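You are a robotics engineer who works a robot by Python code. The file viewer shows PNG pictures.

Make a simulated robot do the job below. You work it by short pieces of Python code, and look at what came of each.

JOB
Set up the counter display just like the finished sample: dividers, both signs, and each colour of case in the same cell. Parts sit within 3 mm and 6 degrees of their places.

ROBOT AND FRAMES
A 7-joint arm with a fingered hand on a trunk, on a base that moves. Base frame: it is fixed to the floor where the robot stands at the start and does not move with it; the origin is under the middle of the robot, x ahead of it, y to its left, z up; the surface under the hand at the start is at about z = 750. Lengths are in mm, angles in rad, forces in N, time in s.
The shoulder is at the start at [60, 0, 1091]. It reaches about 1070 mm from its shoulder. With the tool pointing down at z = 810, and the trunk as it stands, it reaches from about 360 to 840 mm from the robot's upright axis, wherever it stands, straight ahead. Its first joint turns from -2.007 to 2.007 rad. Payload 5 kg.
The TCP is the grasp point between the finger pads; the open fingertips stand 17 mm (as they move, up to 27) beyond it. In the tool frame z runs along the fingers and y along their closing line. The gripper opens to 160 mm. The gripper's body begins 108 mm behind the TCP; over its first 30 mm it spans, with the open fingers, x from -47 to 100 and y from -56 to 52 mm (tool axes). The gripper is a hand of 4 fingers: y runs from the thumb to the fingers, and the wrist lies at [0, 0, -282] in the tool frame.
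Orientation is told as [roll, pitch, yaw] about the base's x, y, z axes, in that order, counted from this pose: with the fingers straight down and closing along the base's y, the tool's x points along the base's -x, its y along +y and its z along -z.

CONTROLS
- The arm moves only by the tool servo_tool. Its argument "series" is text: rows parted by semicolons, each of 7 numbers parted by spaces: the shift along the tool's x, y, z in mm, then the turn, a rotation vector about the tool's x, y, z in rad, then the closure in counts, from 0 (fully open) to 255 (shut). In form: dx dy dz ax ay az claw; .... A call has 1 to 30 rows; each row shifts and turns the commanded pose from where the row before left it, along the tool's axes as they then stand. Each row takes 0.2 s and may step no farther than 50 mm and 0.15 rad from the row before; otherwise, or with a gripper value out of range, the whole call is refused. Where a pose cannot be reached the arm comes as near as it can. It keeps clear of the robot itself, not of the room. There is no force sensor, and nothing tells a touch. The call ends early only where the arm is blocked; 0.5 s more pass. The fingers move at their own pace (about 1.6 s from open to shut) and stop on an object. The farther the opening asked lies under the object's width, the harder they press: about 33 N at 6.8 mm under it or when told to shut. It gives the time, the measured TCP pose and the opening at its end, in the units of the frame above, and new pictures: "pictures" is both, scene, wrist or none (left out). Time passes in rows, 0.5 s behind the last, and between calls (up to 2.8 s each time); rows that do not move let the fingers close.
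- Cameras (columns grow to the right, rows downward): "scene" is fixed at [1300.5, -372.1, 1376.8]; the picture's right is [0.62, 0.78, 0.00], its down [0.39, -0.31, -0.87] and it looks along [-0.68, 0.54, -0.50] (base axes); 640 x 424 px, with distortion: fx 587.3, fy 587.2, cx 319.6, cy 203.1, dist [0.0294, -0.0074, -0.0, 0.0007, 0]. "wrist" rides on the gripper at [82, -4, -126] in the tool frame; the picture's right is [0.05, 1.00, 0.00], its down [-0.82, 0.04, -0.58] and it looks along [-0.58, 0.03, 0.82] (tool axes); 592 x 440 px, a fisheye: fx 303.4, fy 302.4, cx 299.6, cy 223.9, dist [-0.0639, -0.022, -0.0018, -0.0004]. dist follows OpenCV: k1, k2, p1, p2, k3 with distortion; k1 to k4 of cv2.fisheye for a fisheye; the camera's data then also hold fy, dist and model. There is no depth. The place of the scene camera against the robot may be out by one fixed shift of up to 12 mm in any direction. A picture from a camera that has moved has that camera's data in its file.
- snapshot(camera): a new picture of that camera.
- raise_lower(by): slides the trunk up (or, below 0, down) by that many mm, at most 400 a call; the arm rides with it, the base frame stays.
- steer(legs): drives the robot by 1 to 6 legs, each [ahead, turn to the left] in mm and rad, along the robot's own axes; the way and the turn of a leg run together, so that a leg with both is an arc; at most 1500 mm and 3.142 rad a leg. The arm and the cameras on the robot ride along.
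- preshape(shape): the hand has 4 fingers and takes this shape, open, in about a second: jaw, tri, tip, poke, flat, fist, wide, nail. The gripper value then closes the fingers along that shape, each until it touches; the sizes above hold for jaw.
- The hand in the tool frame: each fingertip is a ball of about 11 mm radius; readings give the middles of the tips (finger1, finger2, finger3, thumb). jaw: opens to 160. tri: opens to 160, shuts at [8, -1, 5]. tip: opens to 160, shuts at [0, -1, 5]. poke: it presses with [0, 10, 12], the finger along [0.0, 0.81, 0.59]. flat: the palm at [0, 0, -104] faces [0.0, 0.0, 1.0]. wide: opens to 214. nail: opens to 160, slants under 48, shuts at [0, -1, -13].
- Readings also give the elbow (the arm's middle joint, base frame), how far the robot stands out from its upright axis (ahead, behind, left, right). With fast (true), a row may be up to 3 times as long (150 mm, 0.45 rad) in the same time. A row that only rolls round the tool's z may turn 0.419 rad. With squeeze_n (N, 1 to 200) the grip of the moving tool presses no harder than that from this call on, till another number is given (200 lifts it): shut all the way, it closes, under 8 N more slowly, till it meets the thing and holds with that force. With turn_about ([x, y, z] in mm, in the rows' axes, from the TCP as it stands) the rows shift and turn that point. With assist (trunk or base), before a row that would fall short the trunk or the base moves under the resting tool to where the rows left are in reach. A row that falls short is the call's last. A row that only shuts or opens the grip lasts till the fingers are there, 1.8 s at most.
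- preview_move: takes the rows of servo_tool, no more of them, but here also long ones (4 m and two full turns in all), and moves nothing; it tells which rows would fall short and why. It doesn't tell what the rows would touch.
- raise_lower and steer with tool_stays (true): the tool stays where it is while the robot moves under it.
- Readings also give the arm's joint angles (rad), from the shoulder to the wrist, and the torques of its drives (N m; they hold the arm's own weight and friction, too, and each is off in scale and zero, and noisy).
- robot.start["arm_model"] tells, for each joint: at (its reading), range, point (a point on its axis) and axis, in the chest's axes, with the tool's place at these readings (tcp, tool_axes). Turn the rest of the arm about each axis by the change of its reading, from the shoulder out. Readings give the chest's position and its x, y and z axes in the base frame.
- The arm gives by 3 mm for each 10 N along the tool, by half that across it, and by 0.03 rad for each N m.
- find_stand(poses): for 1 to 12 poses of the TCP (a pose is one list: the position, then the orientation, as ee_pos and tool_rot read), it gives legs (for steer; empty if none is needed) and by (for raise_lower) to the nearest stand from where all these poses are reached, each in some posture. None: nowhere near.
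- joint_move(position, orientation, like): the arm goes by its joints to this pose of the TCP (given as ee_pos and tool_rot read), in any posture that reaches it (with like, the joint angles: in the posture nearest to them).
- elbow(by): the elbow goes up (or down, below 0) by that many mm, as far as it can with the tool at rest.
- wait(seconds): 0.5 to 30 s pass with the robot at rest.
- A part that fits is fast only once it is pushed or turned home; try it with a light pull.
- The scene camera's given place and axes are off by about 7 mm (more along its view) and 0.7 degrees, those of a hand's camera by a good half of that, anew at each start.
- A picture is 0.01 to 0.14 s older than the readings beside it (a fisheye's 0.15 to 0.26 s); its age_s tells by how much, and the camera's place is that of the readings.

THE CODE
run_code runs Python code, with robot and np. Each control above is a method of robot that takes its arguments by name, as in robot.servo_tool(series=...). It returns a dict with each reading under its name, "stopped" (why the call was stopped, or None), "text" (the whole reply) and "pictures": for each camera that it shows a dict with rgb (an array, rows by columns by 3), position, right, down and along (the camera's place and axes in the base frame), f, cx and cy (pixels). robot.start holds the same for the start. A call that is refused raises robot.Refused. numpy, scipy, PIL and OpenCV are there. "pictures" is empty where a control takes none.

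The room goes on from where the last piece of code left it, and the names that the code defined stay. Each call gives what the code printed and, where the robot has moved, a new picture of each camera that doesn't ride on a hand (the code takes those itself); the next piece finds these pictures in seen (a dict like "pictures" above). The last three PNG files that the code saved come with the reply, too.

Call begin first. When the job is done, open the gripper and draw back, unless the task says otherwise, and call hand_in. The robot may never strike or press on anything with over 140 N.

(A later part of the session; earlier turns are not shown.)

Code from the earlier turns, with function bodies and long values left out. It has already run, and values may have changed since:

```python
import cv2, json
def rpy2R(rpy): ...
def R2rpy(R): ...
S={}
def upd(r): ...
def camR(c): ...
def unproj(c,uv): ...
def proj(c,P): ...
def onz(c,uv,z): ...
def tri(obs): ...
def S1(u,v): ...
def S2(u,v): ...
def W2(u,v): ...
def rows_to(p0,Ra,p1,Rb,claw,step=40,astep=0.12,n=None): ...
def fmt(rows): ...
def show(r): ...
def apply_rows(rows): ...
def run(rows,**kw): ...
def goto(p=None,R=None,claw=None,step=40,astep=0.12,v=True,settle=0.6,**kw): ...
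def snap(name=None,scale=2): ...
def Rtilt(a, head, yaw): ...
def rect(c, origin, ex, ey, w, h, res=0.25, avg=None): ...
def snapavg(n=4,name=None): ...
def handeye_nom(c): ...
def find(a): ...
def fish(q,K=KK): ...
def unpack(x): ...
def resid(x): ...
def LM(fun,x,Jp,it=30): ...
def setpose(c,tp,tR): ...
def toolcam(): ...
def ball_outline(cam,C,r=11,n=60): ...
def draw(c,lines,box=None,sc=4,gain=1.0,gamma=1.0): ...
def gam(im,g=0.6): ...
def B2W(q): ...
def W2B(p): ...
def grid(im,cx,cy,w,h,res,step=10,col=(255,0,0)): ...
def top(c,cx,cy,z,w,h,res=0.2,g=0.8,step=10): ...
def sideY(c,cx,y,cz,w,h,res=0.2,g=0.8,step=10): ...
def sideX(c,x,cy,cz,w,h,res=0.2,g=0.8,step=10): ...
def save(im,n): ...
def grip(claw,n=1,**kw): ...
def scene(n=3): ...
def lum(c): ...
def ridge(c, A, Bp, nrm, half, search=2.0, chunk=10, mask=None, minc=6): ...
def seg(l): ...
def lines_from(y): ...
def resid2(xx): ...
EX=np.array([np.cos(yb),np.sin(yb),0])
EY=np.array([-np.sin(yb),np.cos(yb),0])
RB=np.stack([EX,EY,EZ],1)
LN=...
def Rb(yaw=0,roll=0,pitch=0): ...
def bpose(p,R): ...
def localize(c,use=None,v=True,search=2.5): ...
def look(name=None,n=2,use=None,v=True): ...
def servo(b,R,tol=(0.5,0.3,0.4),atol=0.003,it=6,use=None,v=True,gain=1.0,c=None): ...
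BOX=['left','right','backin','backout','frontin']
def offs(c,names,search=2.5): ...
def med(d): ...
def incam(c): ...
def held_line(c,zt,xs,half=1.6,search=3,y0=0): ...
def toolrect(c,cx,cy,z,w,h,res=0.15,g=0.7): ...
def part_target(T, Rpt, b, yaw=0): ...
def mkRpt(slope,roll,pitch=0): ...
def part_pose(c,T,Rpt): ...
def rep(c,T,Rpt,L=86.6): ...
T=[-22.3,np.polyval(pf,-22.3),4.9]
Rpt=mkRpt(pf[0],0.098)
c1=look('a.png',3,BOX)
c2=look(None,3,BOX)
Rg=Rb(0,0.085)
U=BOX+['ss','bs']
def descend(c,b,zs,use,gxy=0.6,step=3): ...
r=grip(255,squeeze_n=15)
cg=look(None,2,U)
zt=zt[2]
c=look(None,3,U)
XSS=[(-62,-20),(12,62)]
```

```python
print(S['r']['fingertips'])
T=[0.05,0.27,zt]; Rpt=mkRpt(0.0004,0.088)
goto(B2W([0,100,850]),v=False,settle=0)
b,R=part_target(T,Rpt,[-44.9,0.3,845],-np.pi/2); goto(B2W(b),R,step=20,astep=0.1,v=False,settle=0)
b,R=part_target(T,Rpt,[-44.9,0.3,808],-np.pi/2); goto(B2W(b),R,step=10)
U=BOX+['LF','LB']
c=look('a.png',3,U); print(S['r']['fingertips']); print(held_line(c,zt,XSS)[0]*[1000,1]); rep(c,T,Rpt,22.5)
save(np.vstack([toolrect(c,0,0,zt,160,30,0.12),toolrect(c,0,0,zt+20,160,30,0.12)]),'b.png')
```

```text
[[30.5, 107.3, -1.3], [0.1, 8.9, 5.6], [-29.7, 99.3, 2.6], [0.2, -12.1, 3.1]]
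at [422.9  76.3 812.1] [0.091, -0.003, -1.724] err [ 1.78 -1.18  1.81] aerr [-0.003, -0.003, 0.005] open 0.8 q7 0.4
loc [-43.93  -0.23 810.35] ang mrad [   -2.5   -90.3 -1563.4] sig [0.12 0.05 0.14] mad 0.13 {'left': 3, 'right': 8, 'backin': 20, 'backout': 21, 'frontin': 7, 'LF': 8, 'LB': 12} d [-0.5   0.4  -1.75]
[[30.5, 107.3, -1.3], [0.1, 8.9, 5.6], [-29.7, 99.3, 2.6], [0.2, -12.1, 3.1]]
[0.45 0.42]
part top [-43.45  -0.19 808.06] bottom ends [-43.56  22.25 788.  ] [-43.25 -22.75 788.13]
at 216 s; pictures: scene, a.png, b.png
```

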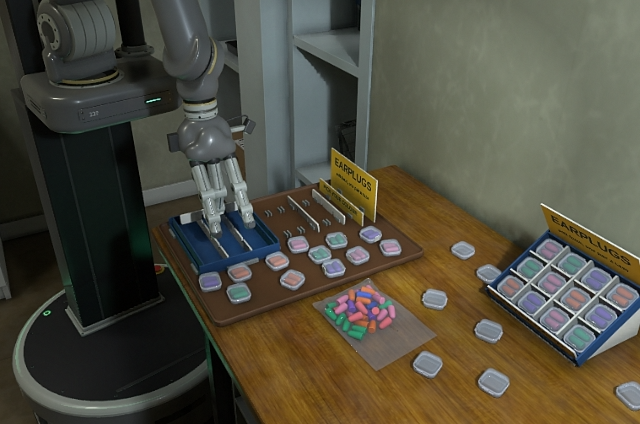

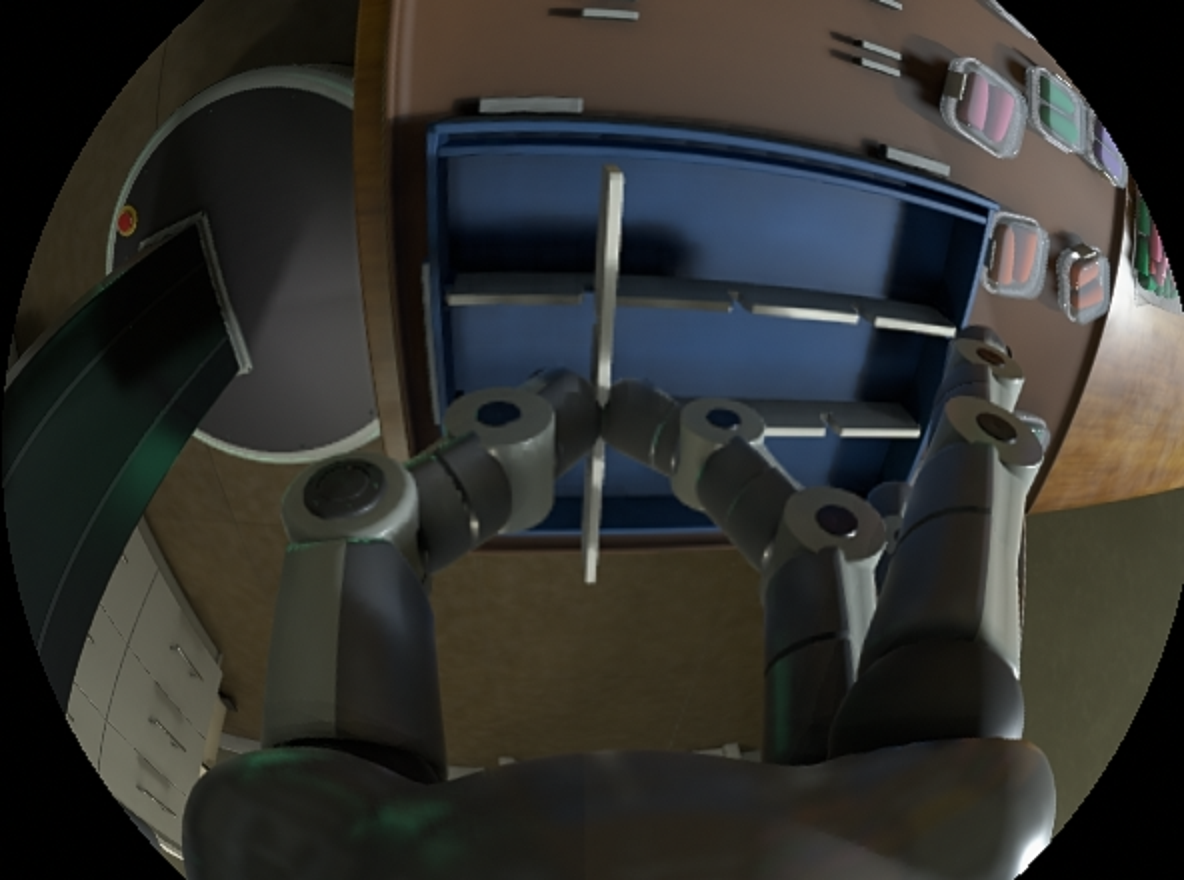

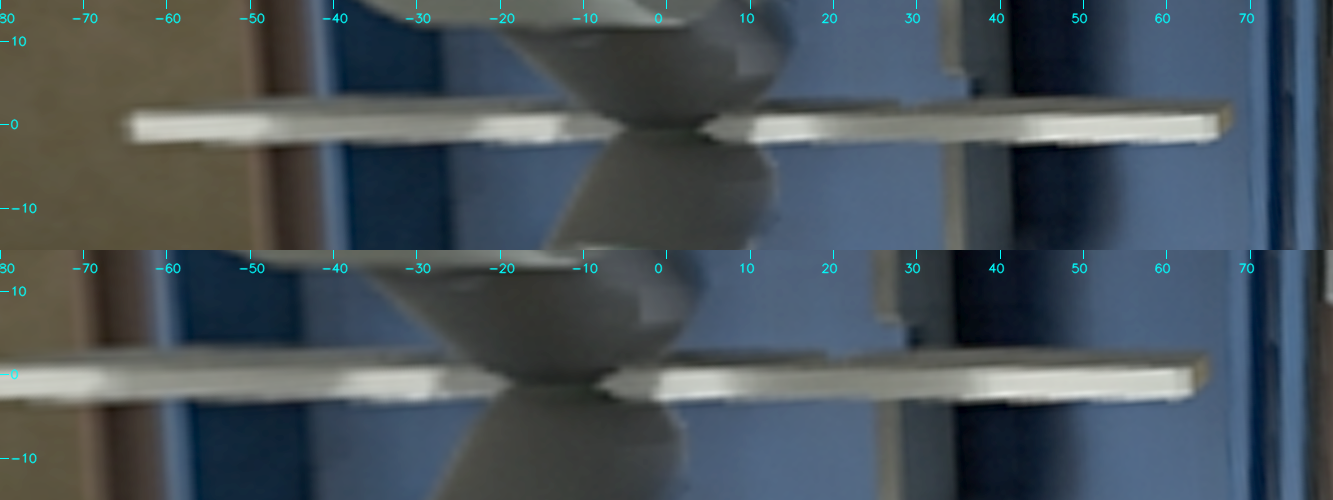

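```python
T=[0.05,0.4,zt]
def insert(c,T,Rpt,b,yaw,zs,use,XS,L,zt,w=160,cx=0,lim=0.012):
    pf=held_line(c,zt,XS)[0]; ims=[]
    for z in zs:
        p_,_=part_pose(c,T,Rpt); e=np.array([b[0],b[1],z])-p_; e[:2]*=0.5
        goto(S['cp']+RB@e,step=2,v=False)
        c=look(None,2,use,v=False); rep(c,T,Rpt,L); pf2=held_line(c,zt,XS)[0]; d=RB.T@(S['cp']-c['ep']); print('   held',pf2*[1000,1],'cmd-act',d)
        ims.append(toolrect(c,cx,0,zt,w,24,w/1333))
        if abs(pf2[0]-pf[0])>lim or part_pose(c,T,Rpt)[0][2]-z>1.8: print('halt'); break
    save(np.vstack(ims),'b.png'); return c
b,R=part_target(T,Rpt,[-44.9,0.3,802.5],-np.pi/2)
goto(S['cp']+[0,0,-4],step=3,v=False)
c=servo(b,R,tol=(0.4,0.5,0.8),gain=0.55,atol=0.007,it=6,use=U); rep(c,T,Rpt,22.5)
c=insert(c,T,Rpt,[-44.9,0.3],-np.pi/2,[798,794,790.5,787,784],U,XSS,22.5,zt)
print(S['r']['fingertips'])
```

```text
servo err [-1.54  0.33 -1.37] mrad [ 2.9  2.5 -6.7] sig [0.12 0.05 0.14]
  servo err [-0.19  0.66 -0.38] mrad [3.  1.9 2.1] sig [0.12 0.05 0.13]
  servo err [-0.8  -0.31 -0.33] mrad [2.9 1.9 1.9] sig [0.12 0.05 0.13]
  servo err [-0.53  0.43 -0.28] mrad [-3.2 -7.8 -6.6] sig [0.12 0.05 0.14]
  servo err [ 0.91 -0.18  0.15] mrad [2.9 2.1 1.7] sig [0.12 0.05 0.14]
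  servo err [ 0.27 -0.02  0.24] mrad [2.9 2.  1.6] sig [0.12 0.05 0.13]
part top [-45.16   0.31 802.26] bottom ends [-45.09  22.75 782.2 ] [-45.16 -22.25 782.33]
part top [-45.52  -0.34 798.36] bottom ends [-45.46  22.11 778.3 ] [-45.51 -22.89 778.43]
   held [0.46 0.4 ] cmd-act [-0.29  1.14  0.17]
part top [-44.52  -0.02 793.72] bottom ends [-44.45  22.42 773.65] [-44.52 -22.58 773.78]
   held [0.57 0.4 ] cmd-act [-0.99  1.14  0.45]
part top [-44.33   0.07 790.99] bottom ends [-44.31  22.51 770.93] [-44.34 -22.49 771.05]
   held [0.46 0.4 ] cmd-act [-1.37  1.21 -0.03]
part top [-45.22   0.28 787.16] bottom ends [-45.12  22.72 767.1 ] [-45.31 -22.27 767.22]
   held [13.24  0.4 ] cmd-act [-0.77  1.11 -0.19]
halt
[[30.5, 107.3, -1.3], [0.1, 8.9, 5.6], [-29.7, 99.3, 2.6], [0.2, -12.1, 3.1]]
at 230 s; pictures: scene, b.png
```

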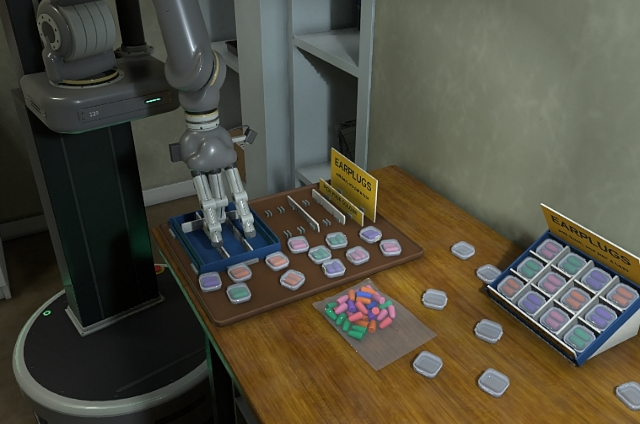

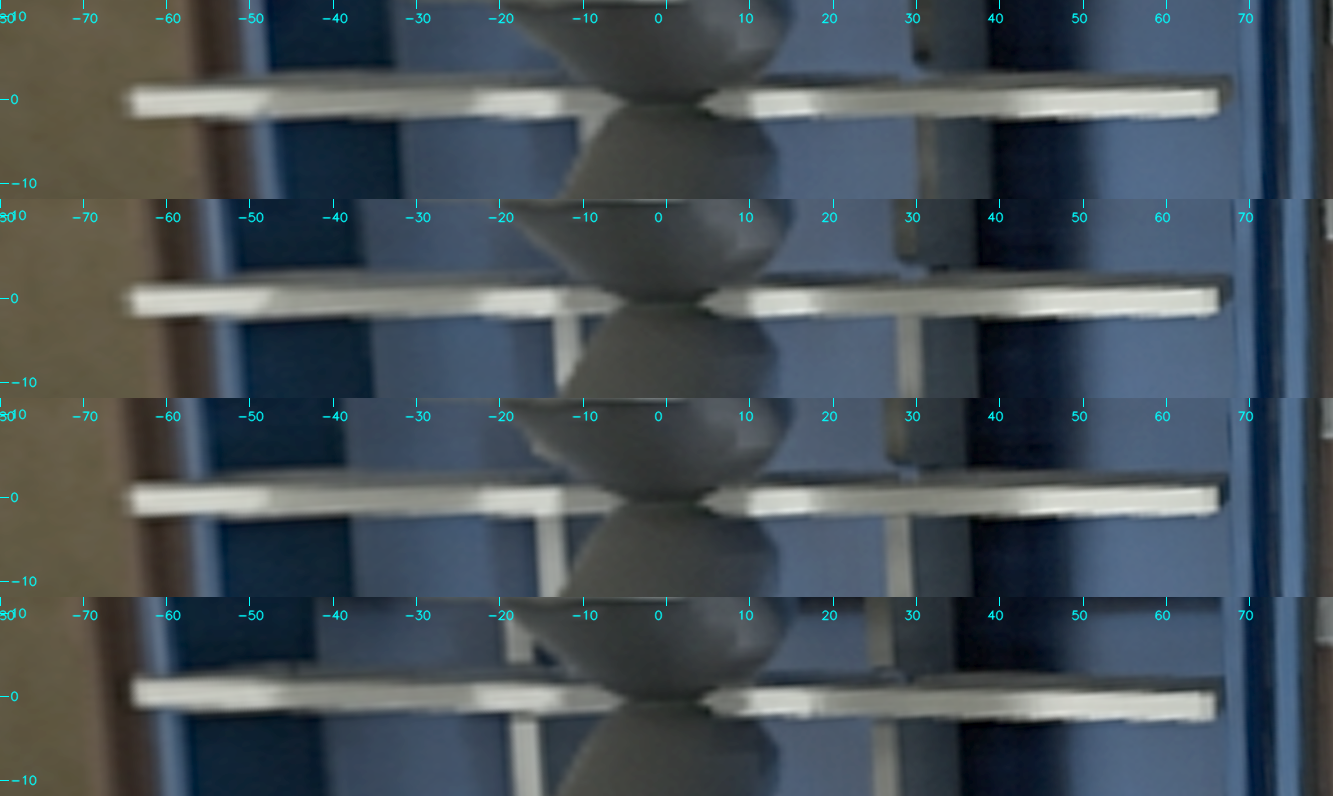

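```python
Rpt=mkRpt(0.013,0.088)
c=insert(c,T,Rpt,[-44.9,0.3],-np.pi/2,[784,781.3],U,XSS,22.5,zt,lim=0.02)
print(S['r']['fingertips'])
```

```text
part top [-45.39   0.11 783.32] bottom ends [-45.03  22.57 763.29] [-45.74 -22.42 763.36]
   held [0.88 0.39] cmd-act [-0.44  1.3   0.48]
part top [-45.3    0.23 781.96] bottom ends [-44.9   22.7  761.92] [-45.65 -22.3  762.  ]
   held [1.4 0.4] cmd-act [-0.29  1.27 -0.18]
[[30.5, 107.3, -1.3], [0.1, 8.9, 5.6], [-29.7, 99.3, 2.6], [0.2, -12.1, 3.1]]
at 232 s; pictures: scene, b.png
```

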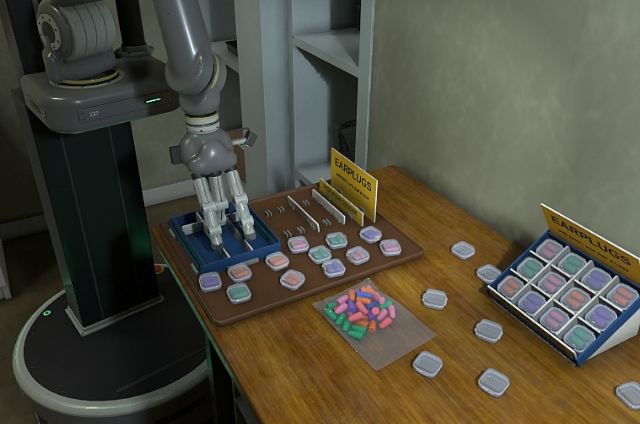

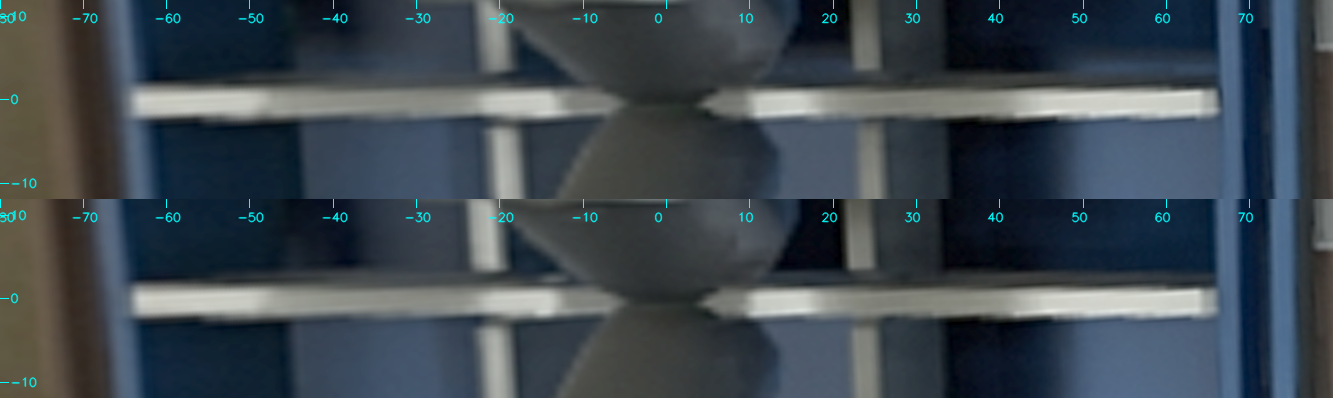

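```python
Rpt=mkRpt(0.001,0.088)
goto(S['cp']+[0,0,-1.3],step=2,v=False)
c=look(None,2,BOX,v=False); rep(c,T,Rpt,22.5)
r=grip(236); print(r['fingertips'])
goto(S['cp']+[0,0,30],step=6,v=False,settle=0)
goto(B2W([20,0,830]),v=False)
c2=look('a.png',3,BOX)
LN['SL']=('y',-45,780.5,-62,62,1.6)
print(offs(c2,['LF','LB','SL']))
save(top(c2,0,0,780.5,200,160,0.16),'b.png')
```

```text
part top [-45.26   0.24 780.9 ] bottom ends [-45.11  22.68 760.83] [-45.34 -22.32 760.96]
[[30.1, 125.1, -15.1], [0.4, 15.8, 6.9], [-30.0, 124.1, -14.1], [0.2, -17.4, 4.1]]
loc [ 21.2   -1.35 830.06] ang mrad [    3.5   -89.8 -1575.7] sig [0.11 0.06 0.12] mad 0.09 {'left': 13, 'right': 11, 'backin': 20, 'backout': 21, 'frontin': 6} d [-1.44 -1.15 -0.34]
{'LF': [(-79, 0.2), (-63, 0.5), (-54, 0.3), (-46, 0.7), (-37, 0.5), (20, 0.5), (29, 0.5), (37, 0.5), (71, 0.4), (79, 0.5)], 'LB': [(-79, 0.4), (-71, 0.4), (-63, 0.4), (-54, 0.3), (-37, 0.3), (-29, 0.2), (-21, 0.1), (-12, 0.2), (-4, 0.0), (4, 0.0), (12, 0.0), (20, 0.1), (29, 0.1), (37, -0.1), (46, -0.3), (54, -0.2), (62, -0.3), (71, -0.4)], 'SL': [(-41, -0.8), (-33, -0.8), (-24, -0.8), (-16, -0.7), (-8, -0.8), (0, -0.7), (8, -0.5), (16, -0.5), (24, -0.4), (33, -0.4), (41, -0.4), (49, -0.3), (57, -0.3)]}
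at 238 s; pictures: scene, a.png, b.png
```

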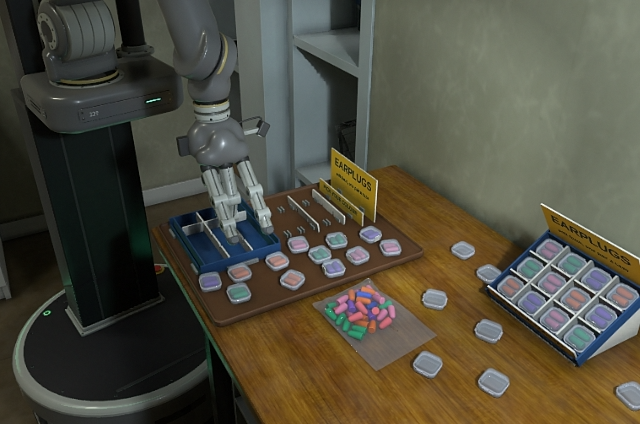

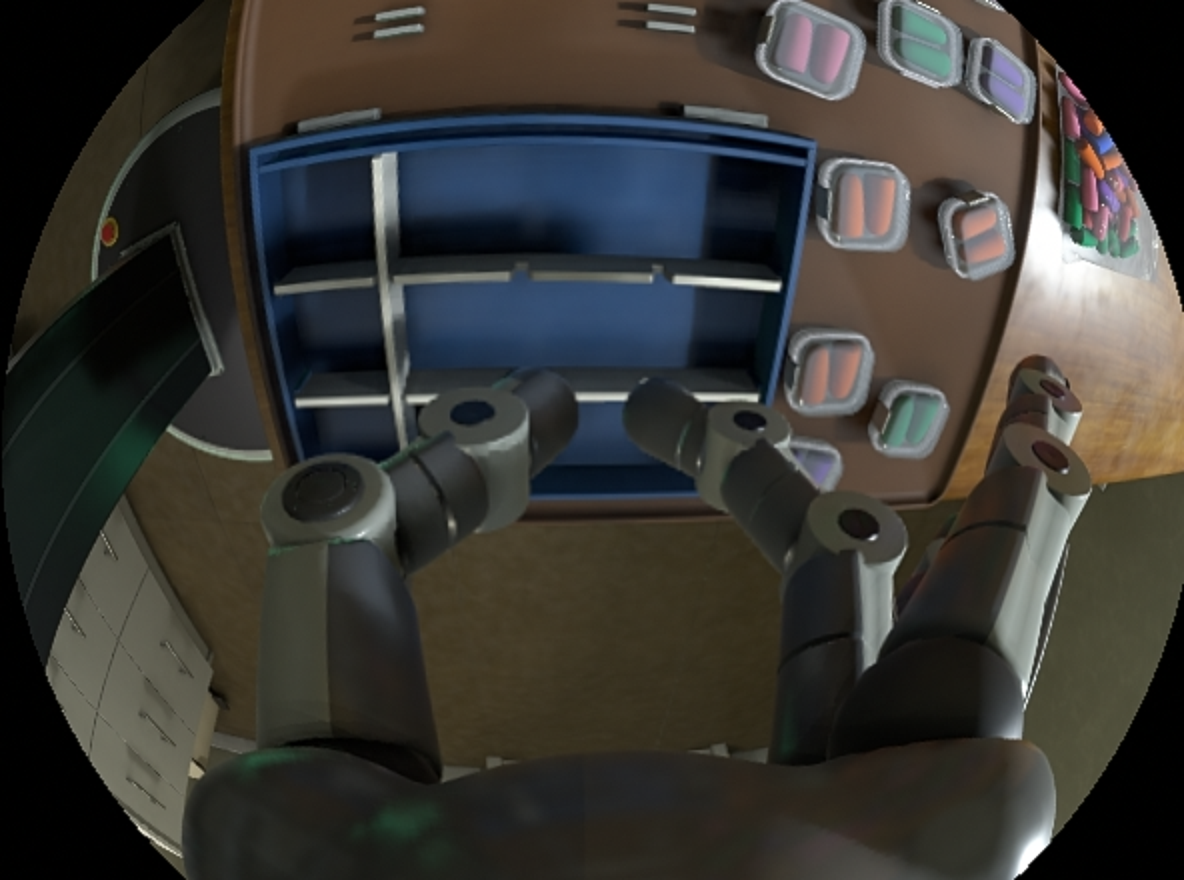

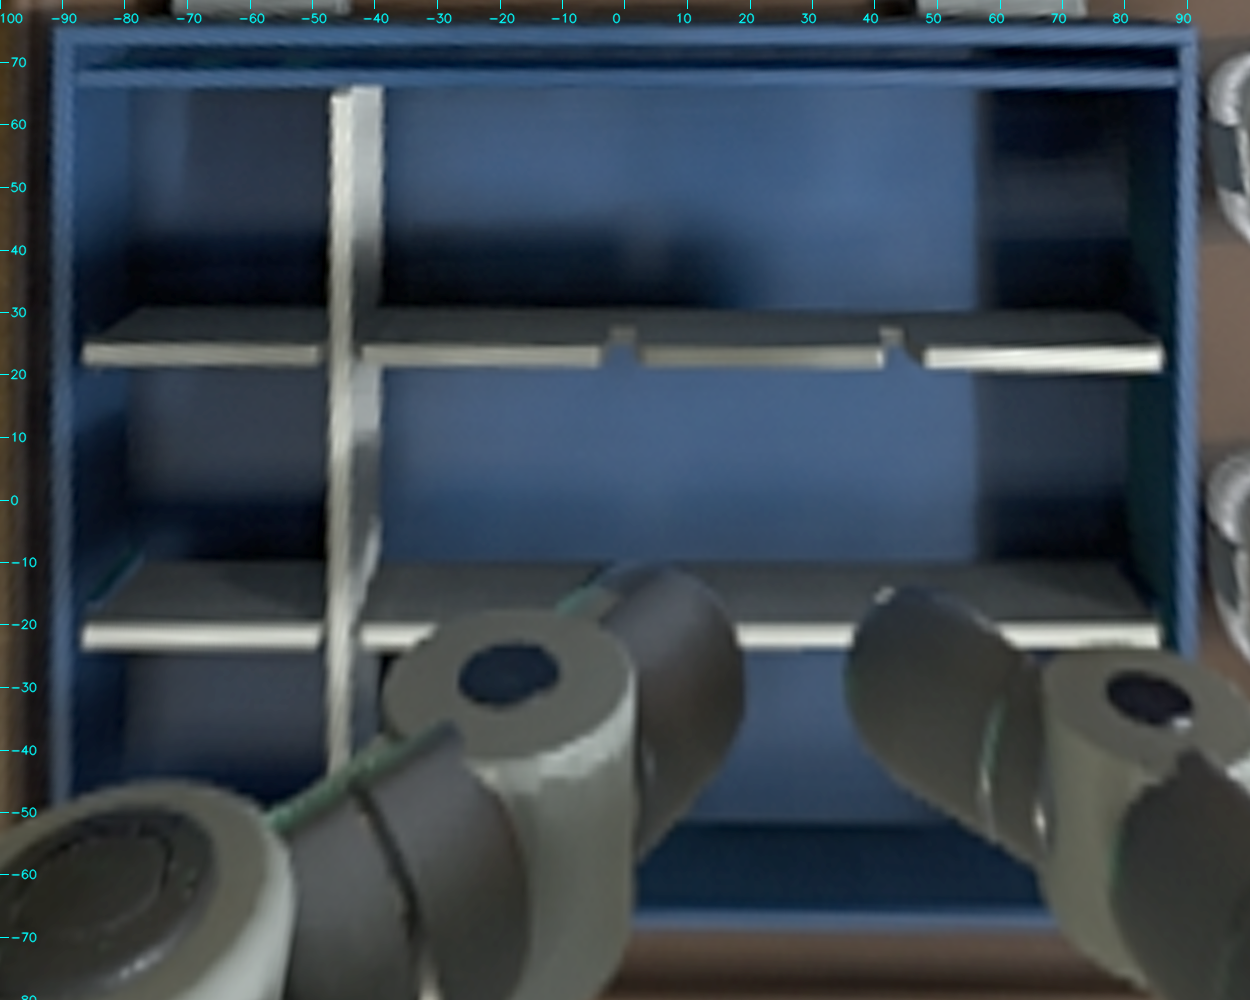

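```python
LN['SL']=('y',-45.5,780.5,-62,62,1.6); LN['LF']=('x',-21.7,780.5,-84,84,1.6); del LN['S1']
RptG=mkRpt(0,0.2)
b,Rg=part_target([0,0.2,2.3],RptG,[0,171,860],-np.pi); print(b)
goto(B2W([0,60,870]),v=False,settle=0)
grip(241)
goto(B2W([0,100,870]),Rg,v=False,settle=0)
goto(B2W(b),Rg,step=20,v=False,settle=0)
b,Rg=part_target([0,0.2,2.3],RptG,[0,171,800],-np.pi)
goto(B2W(b),Rg,step=12)
U=BOX+['ss','bs','SL']
c=look('a.png',3,U); print(offs(c,['S2','S3'],4)); print(S['r']['fingertips'])
save(top(c,0,171,777.5,200,40,0.15),'b.png')
```

```text
Traceback (most recent call last):
  File "code44", line 3, in <module>
    RptG=mkRpt(0,0.2)
  File "code29", line 7, in mkRpt
    xx_=np.array([1,slope,pitch]); xx_/=np.linalg.norm(xx_); zz=np.array([0,-np.sin(roll),np.cos(roll)]); zz-=xx_*(zz@xx_); zz/=np.linalg.norm(zz)
                                   ^^^^^^^^^^^^^^^^^^^^^^^^
numpy._core._exceptions._UFuncOutputCastingError: Cannot cast ufunc 'divide' output from dtype('float64') to dtype('int64') with casting rule 'same_kind'
at 238 s; pictures: none, as the robot has not moved
```

```python
def mkRpt(slope,roll,pitch=0):
    xx_=np.array([1.,slope,pitch]); xx_/=np.linalg.norm(xx_); zz=np.array([0,-np.sin(roll),np.cos(roll)]); zz-=xx_*(zz@xx_); zz/=np.linalg.norm(zz)
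    return np.stack([xx_,np.cross(zz,xx_),zz],1)
RptG=mkRpt(0,0.2)
b,Rg=part_target([0,0.2,2.3],RptG,[0,171,860],-np.pi); print(b,RB.T@Rg)
goto(B2W([0,60,870]),v=False,settle=0)
grip(241)
goto(B2W([0,100,870]),Rg,v=False,settle=0)
goto(B2W(b),Rg,step=20,v=False,settle=0)
b,Rg=part_target([0,0.2,2.3],RptG,[0,171,800],-np.pi)
goto(B2W(b),Rg,step=12)
U=BOX+['ss','bs','SL']
c=look('a.png',3,U); print(offs(c,['S2','S3'],4)); print(S['r']['fingertips'])
save(top(c,0,171,777.5,200,40,0.15),'b.png')
```

```text
[  0.   171.65 862.21] [[ 1.    0.    0.  ]
 [ 0.   -0.98 -0.2 ]
 [ 0.    0.2  -0.98]]
at [491.6 237.6 803.1] [0.203, 0.007, 2.984] err [-1.39 -1.97  0.89] aerr [-0.004, -0.006, 0.001] open 9.0 q7 2.026
loc [ -0.61 170.44 802.64] ang mrad [ -202.8    -7.8 -3140.1] sig [0.15 0.1  0.09] mad 0.11 {'left': 2, 'right': 14, 'backout': 7, 'ss': 12, 'bs': 11, 'SL': 8} d [ 0.45  0.95 -0.46]
{'S2': [(-57, -0.2), (-49, 0.0), (-41, 0.0), (-33, -0.2), (-24, -0.0), (-16, -0.4), (-8, -0.3), (0, -0.1), (8, -0.1), (16, -0.1), (24, -0.1), (33, -0.0), (41, -0.2), (49, -0.1), (57, -0.1)], 'S3': [(-24, -0.3), (-16, -0.4), (-8, -0.3), (0, -0.4), (8, -0.4), (16, -0.3), (24, -0.4), (33, -0.4), (41, -0.4), (49, -0.4), (57, -0.4)]}
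[[29.9, 124.7, -14.6], [-0.4, 14.7, 6.7], [-30.2, 124.9, -15.0], [-0.5, -17.5, 3.8]]
at 247 s; pictures: scene, a.png, b.png
```

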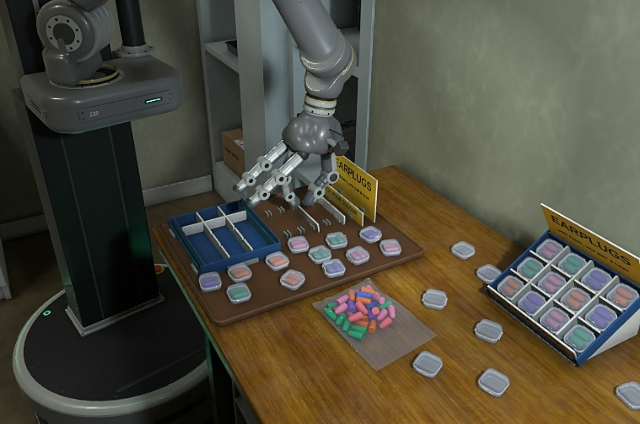

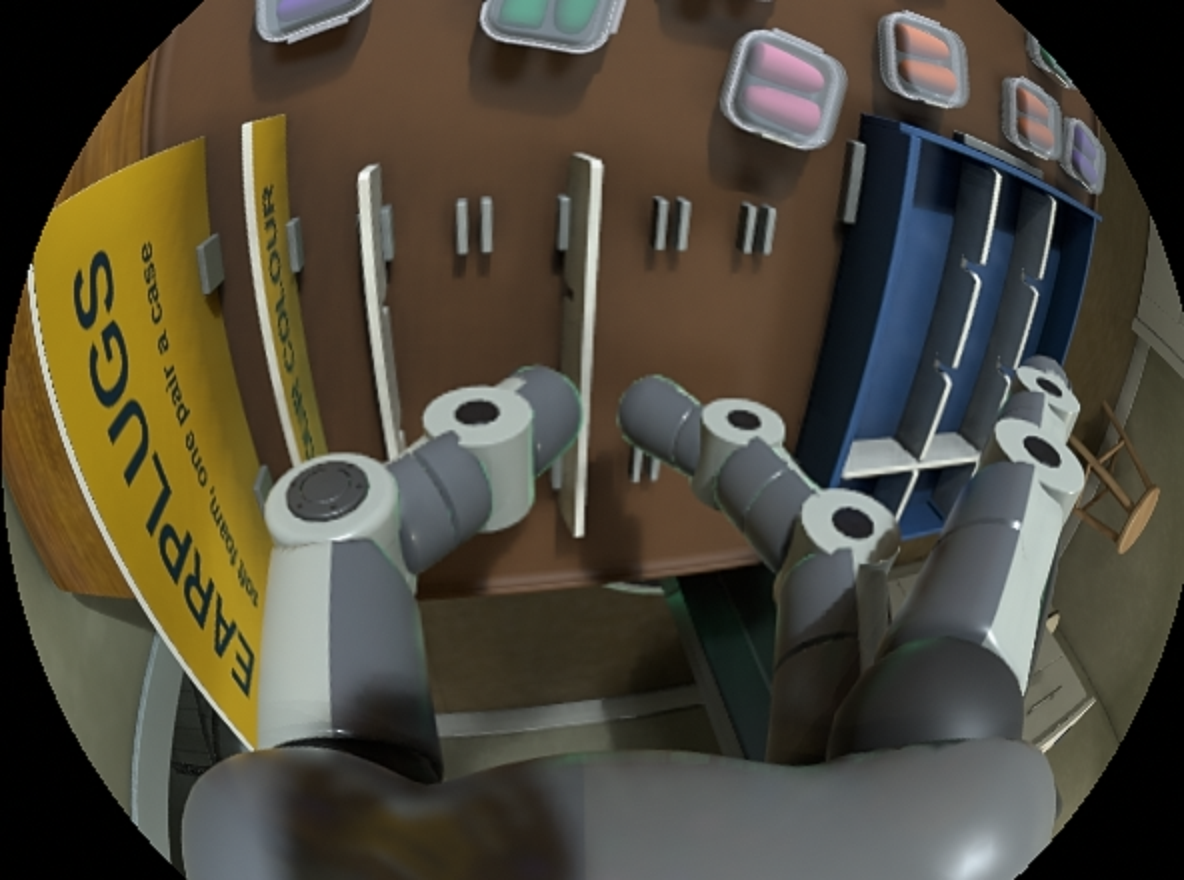

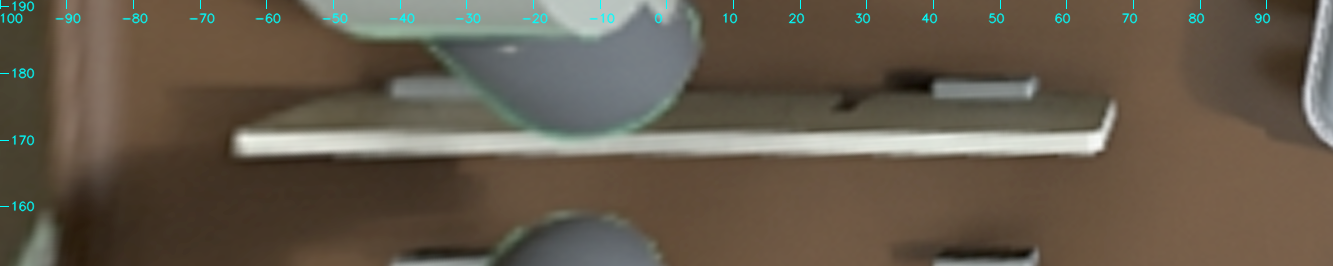

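```python
c=descend(c,[0,170.7],[790,783,779.8],U)
goto(S['cp']+EY*3.2,step=2,v=False)
r=grip(255,squeeze_n=15); print(r['opening'],r['fingertips'])
cg=look(None,2,U); zt=(cg['eR'].T@(B2W([0,173,777.55])-cg['ep'])); print('top in tool',zt); zt=zt[2]
goto(S['cp']+[0,0,10],step=3,v=False,settle=0); goto(S['cp']+[0,0,25],step=10,v=False)
c=look(None,3,U); print(S['r']['fingertips'])
for cc in (cg,c): print(held_line(cc,zt,XSS)[0]*[1000,1])
save(np.vstack([toolrect(cg,0,0,zt,160,30,0.12),toolrect(c,0,0,zt,160,30,0.12),toolrect(c,0,0,zt+20,160,30,0.12)]),'b.png')
```

```text
at [ -0.1  171.16 789.88] cmd-act [ 0.46  0.65 -0.31]
  at [  0.65 171.   781.71] cmd-act [-0.23  0.53  0.98]
  at [  0.2  170.3  780.57] cmd-act [-0.17  1.05  0.21]
0.1 [[29.8, 109.4, -2.2], [-0.4, 7.9, 6.2], [-29.5, 108.3, -2.9], [0.3, -11.4, 2.2]]
loc [  0.86 173.67 780.28] ang mrad [ -202.2    -6.9 -3139.6] sig [0.16 0.1  0.13] mad 0.08 {'right': 14, 'backin': 2, 'backout': 2, 'ss': 11, 'bs': 3, 'SL': 3} d [ 0.32 -0.33 -0.72]
top in tool [-0.88  0.11  2.8 ]
loc [  0.55 173.67 815.61] ang mrad [ -203.9    -7.  -3139.7] sig [0.15 0.1  0.09] mad 0.09 {'right': 15, 'backout': 11, 'ss': 13, 'bs': 14, 'SL': 4} d [0.55 0.06 1.21]
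[[30.4, 101.2, 2.4], [-0.4, 7.9, 6.2], [-29.9, 94.9, 4.9], [0.3, -11.4, 2.2]]
[1.14 0.03]
[0.34 0.  ]
at 257 s; pictures: scene, b.png
```

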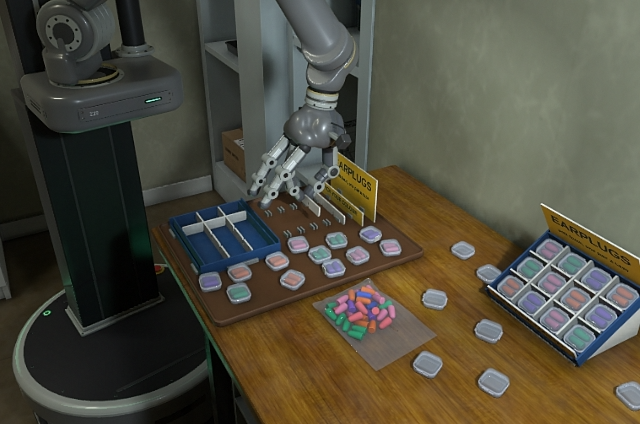

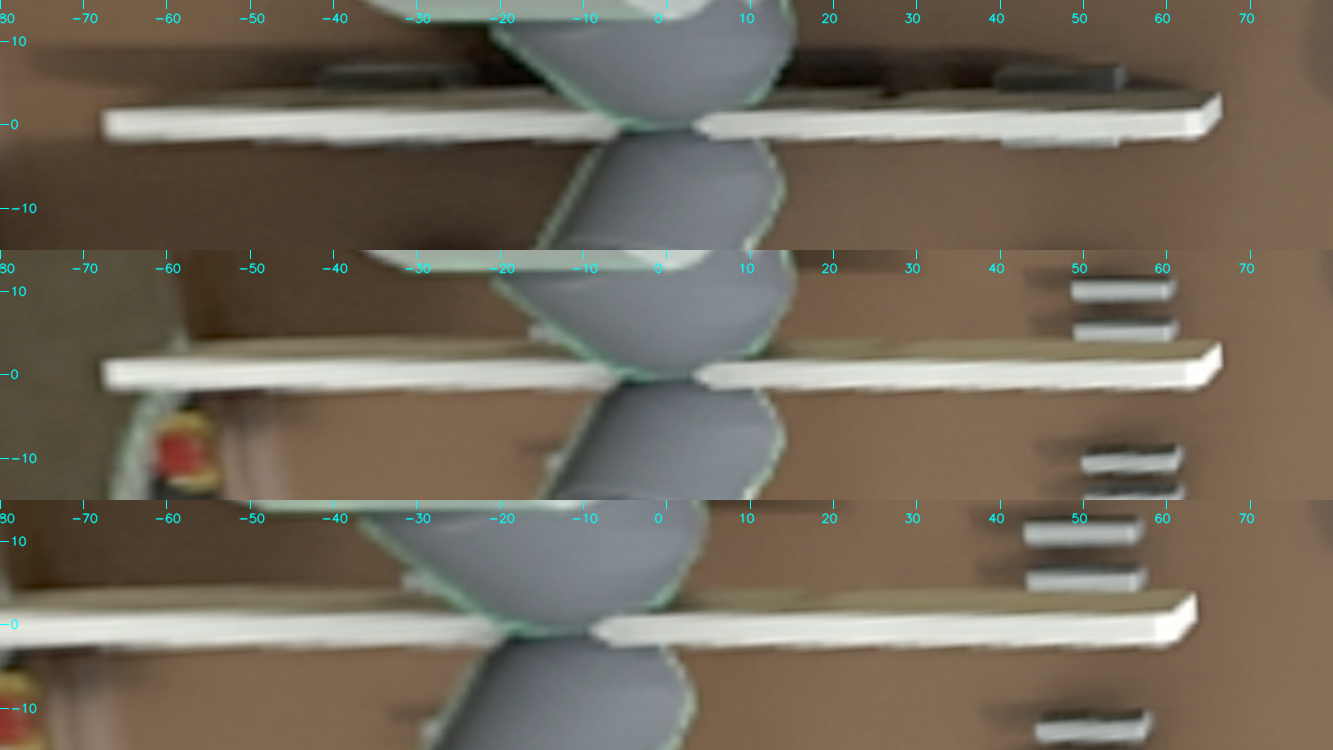

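```python
xl=cg['eR'].T@EX; print('long axis in tool',xl*1000)
def partrect(c,T,Rpt,dz,w,h,res):
    return grid(gam(rect(incam(c),np.array(T)+dz*Rpt[:,2],Rpt[:,0],-Rpt[:,1],w,h,res),0.7),0,0,w,h,res,10,(0,255,255))
T=[-1.3,0.0,zt]; Rpt=mkRpt(0.0003,0.123,xl[2]/xl[0])
save(np.vstack([partrect(c,T,Rpt,0,160,20,0.12),partrect(c,T,Rpt,20,160,20,0.12)]),'b.png')
goto(B2W([0,150,860]),v=False,settle=0)
b,R=part_target(T,Rpt,[-0.4,0.3,850],-np.pi/2); goto(B2W(b),R,step=20,astep=0.1,v=False,settle=0)
b,R=part_target(T,Rpt,[-0.4,0.3,806],-np.pi/2); goto(B2W(b),R,step=10)
U=BOX+['LF','LB','SL']
c=look('a.png',3,U); print(S['r']['fingertips']); print(held_line(c,zt,XSS)[0]*[1000,1]); rep(c,T,Rpt,22.5)
sc_=scene(); save(cv2.resize(sc_['rgb'][160:290,150:310],None,fx=7,fy=7,interpolation=cv2.INTER_CUBIC),'c.png')
```

```text
long axis in tool [999.98   0.66   6.72]
at [466.   69.3 808.7] [0.128, 0.003, -1.73] err [ 0.61 -2.45 -0.09] aerr [-0.004, -0.004, -0.002] open 0.1 q7 0.41
loc [ -0.18  -0.7  808.73] ang mrad [    3.   -128.1 -1572. ] sig [0.08 0.04 0.1 ] mad 0.15 {'left': 12, 'right': 11, 'backin': 21, 'backout': 21, 'frontin': 5, 'LF': 8, 'LB': 10, 'SL': 9} d [-0.42  0.05  0.03]
[[30.4, 101.2, 2.4], [-0.4, 7.9, 6.2], [-29.9, 94.9, 4.9], [0.3, -11.4, 2.2]]
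[0.46 0.09]
part top [  0.17  -1.99 805.94] bottom ends [  0.32  20.44 785.87] [  0.23 -24.56 786.02]
at 263 s; pictures: scene, b.png, a.png, c.png
```

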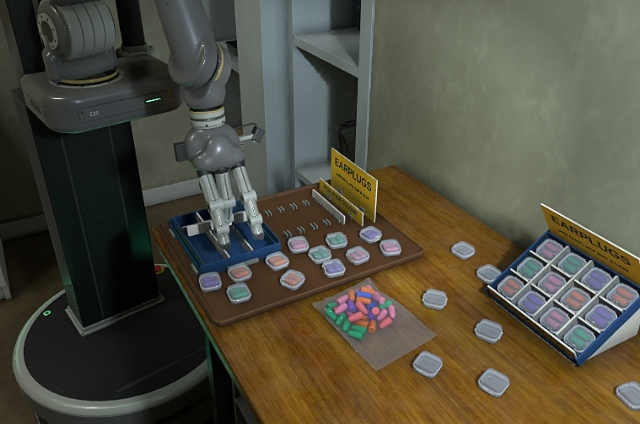

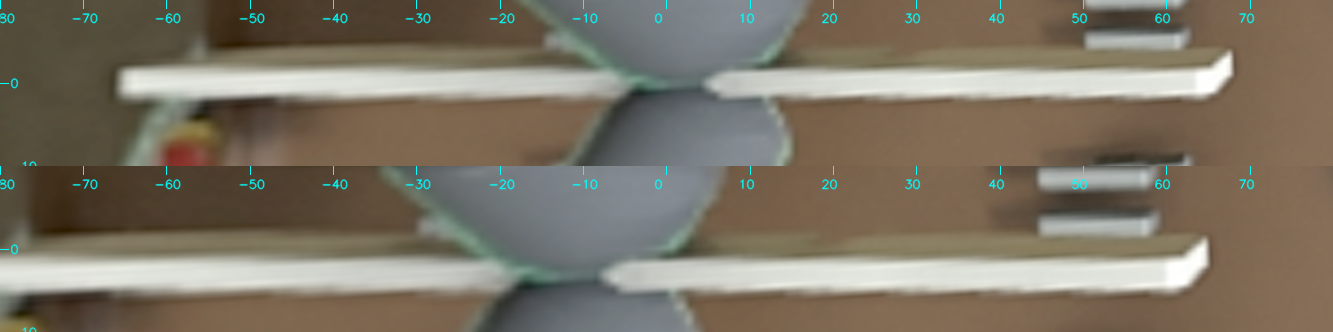

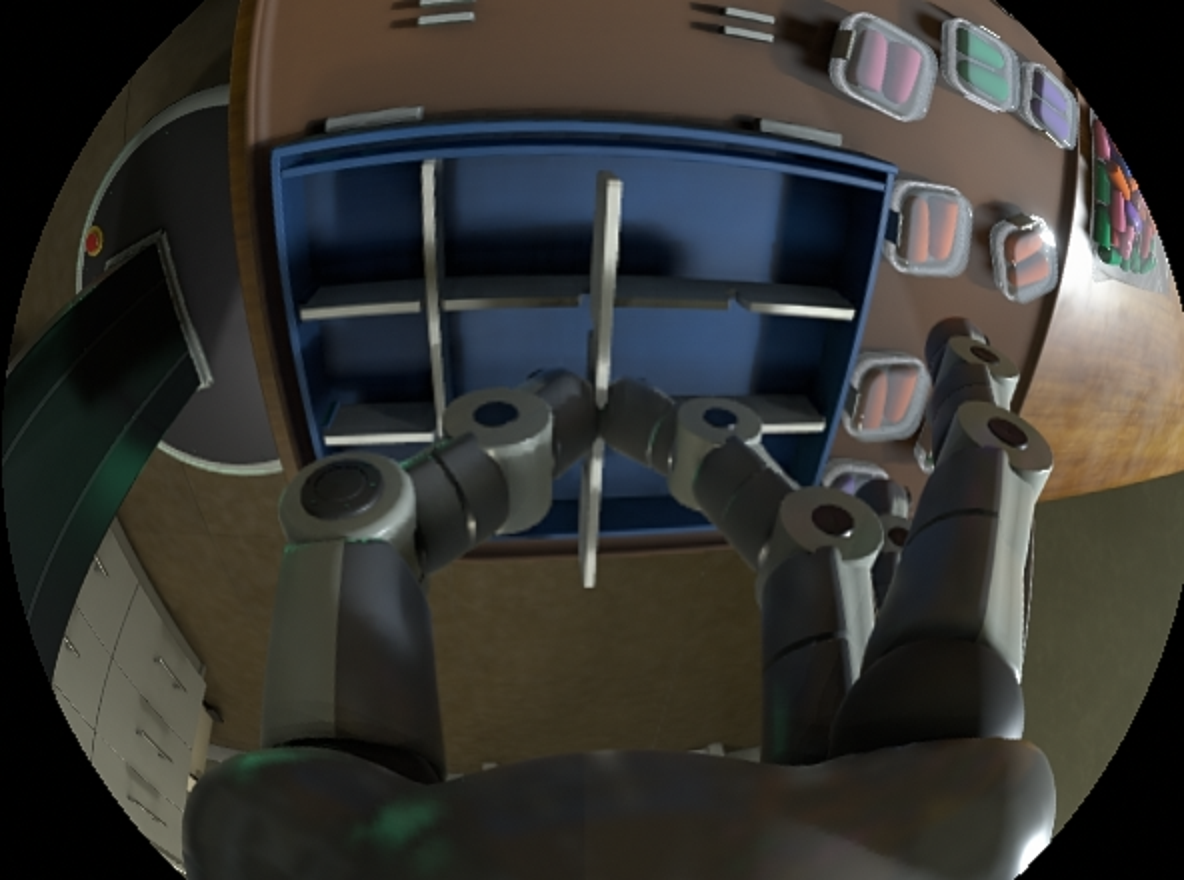

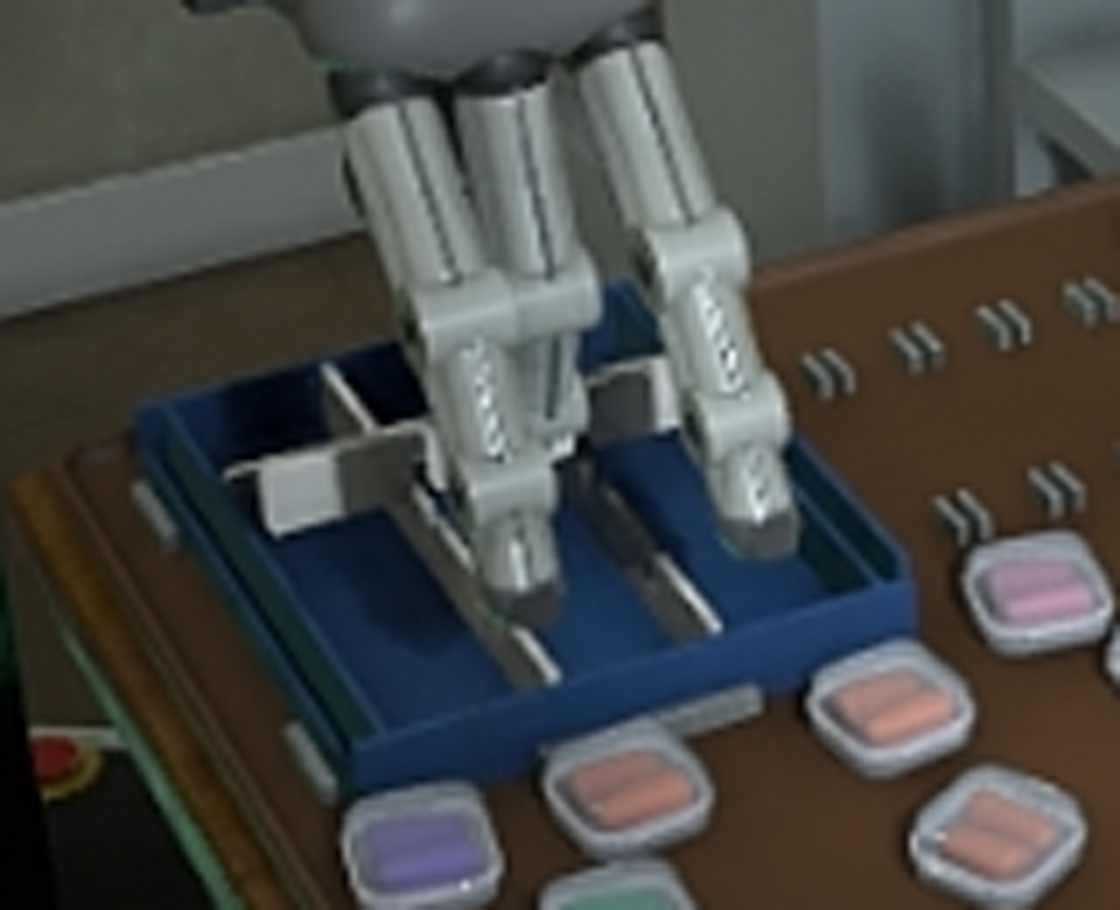

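```python
T=[-1.5,0.08,zt]
b,R=part_target(T,Rpt,[-0.4,0.4,802.5],-np.pi/2)
goto(S['cp']+[0,0,-3]+EY*2,step=3,v=False)
c=servo(b,R,tol=(0.4,0.5,0.8),gain=0.55,atol=0.007,it=6,use=U); rep(c,T,Rpt,22.5)
c=insert(c,T,Rpt,[-0.4,0.4],-np.pi/2,[798,794,790.5,787,784,781.6],U,XSS,22.5,zt,lim=0.025)
print(S['r']['fingertips'])
```

```text
servo err [-0.46 -0.08 -0.42] mrad [3.3 4.9 1.7] sig [0.08 0.04 0.1 ]
  servo err [-0.48 -0.1  -0.45] mrad [3.4 5.  1.8] sig [0.08 0.04 0.1 ]
  servo err [-0.05  0.57 -0.4 ] mrad [ 0.3 -4.6  2.4] sig [0.08 0.04 0.1 ]
  servo err [-0.05  0.59 -0.41] mrad [ 0.3 -4.9  2.4] sig [0.08 0.04 0.09]
  servo err [-0.6  -0.33  0.69] mrad [ 3.4  4.1 -6.5] sig [0.08 0.04 0.1 ]
  servo err [-0.19  0.42  0.79] mrad [-1.4 -5.4  2.2] sig [0.08 0.04 0.1 ]
part top [ -0.22  -0.01 801.71] bottom ends [ -0.28  22.52 781.74] [ -0.38 -22.48 781.68]
part top [ -0.31   0.06 798.94] bottom ends [ -0.37  22.59 778.98] [ -0.47 -22.41 778.91]
   held [0.5  0.15] cmd-act [-1.03  2.6  -0.2 ]
part top [ -0.92   0.29 793.65] bottom ends [ -0.98  22.82 773.69] [ -1.09 -22.18 773.62]
   held [11.85  0.17] cmd-act [-0.47  2.54  0.15]
part top [ -0.69  -0.03 790.71] bottom ends [ -0.73  22.52 770.77] [ -0.87 -22.48 770.66]
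   held [13.93  0.18] cmd-act [-0.43  2.92 -0.07]
part top [ -0.33  -0.21 788.22] bottom ends [ -0.37  22.32 768.25] [ -0.51 -22.68 768.19]
   held [15.94  0.28] cmd-act [-0.65  3.31 -1.28]
part top [ -1.08   0.1  783.48] bottom ends [ -1.08  22.62 763.5 ] [ -1.19 -22.38 763.45]
   held [10.43  0.31] cmd-act [ 0.08  3.31 -0.76]
part top [ -0.65   0.23 781.97] bottom ends [ -0.71  22.75 761.98] [ -0.82 -22.25 761.95]
   held [6.89 0.3 ] cmd-act [-0.02  3.32 -1.12]
[[29.5, 95.4, 5.0], [-0.4, 7.9, 6.2], [-29.9, 94.9, 4.9], [0.3, -11.4, 2.2]]
at 279 s; pictures: scene, b.png
```

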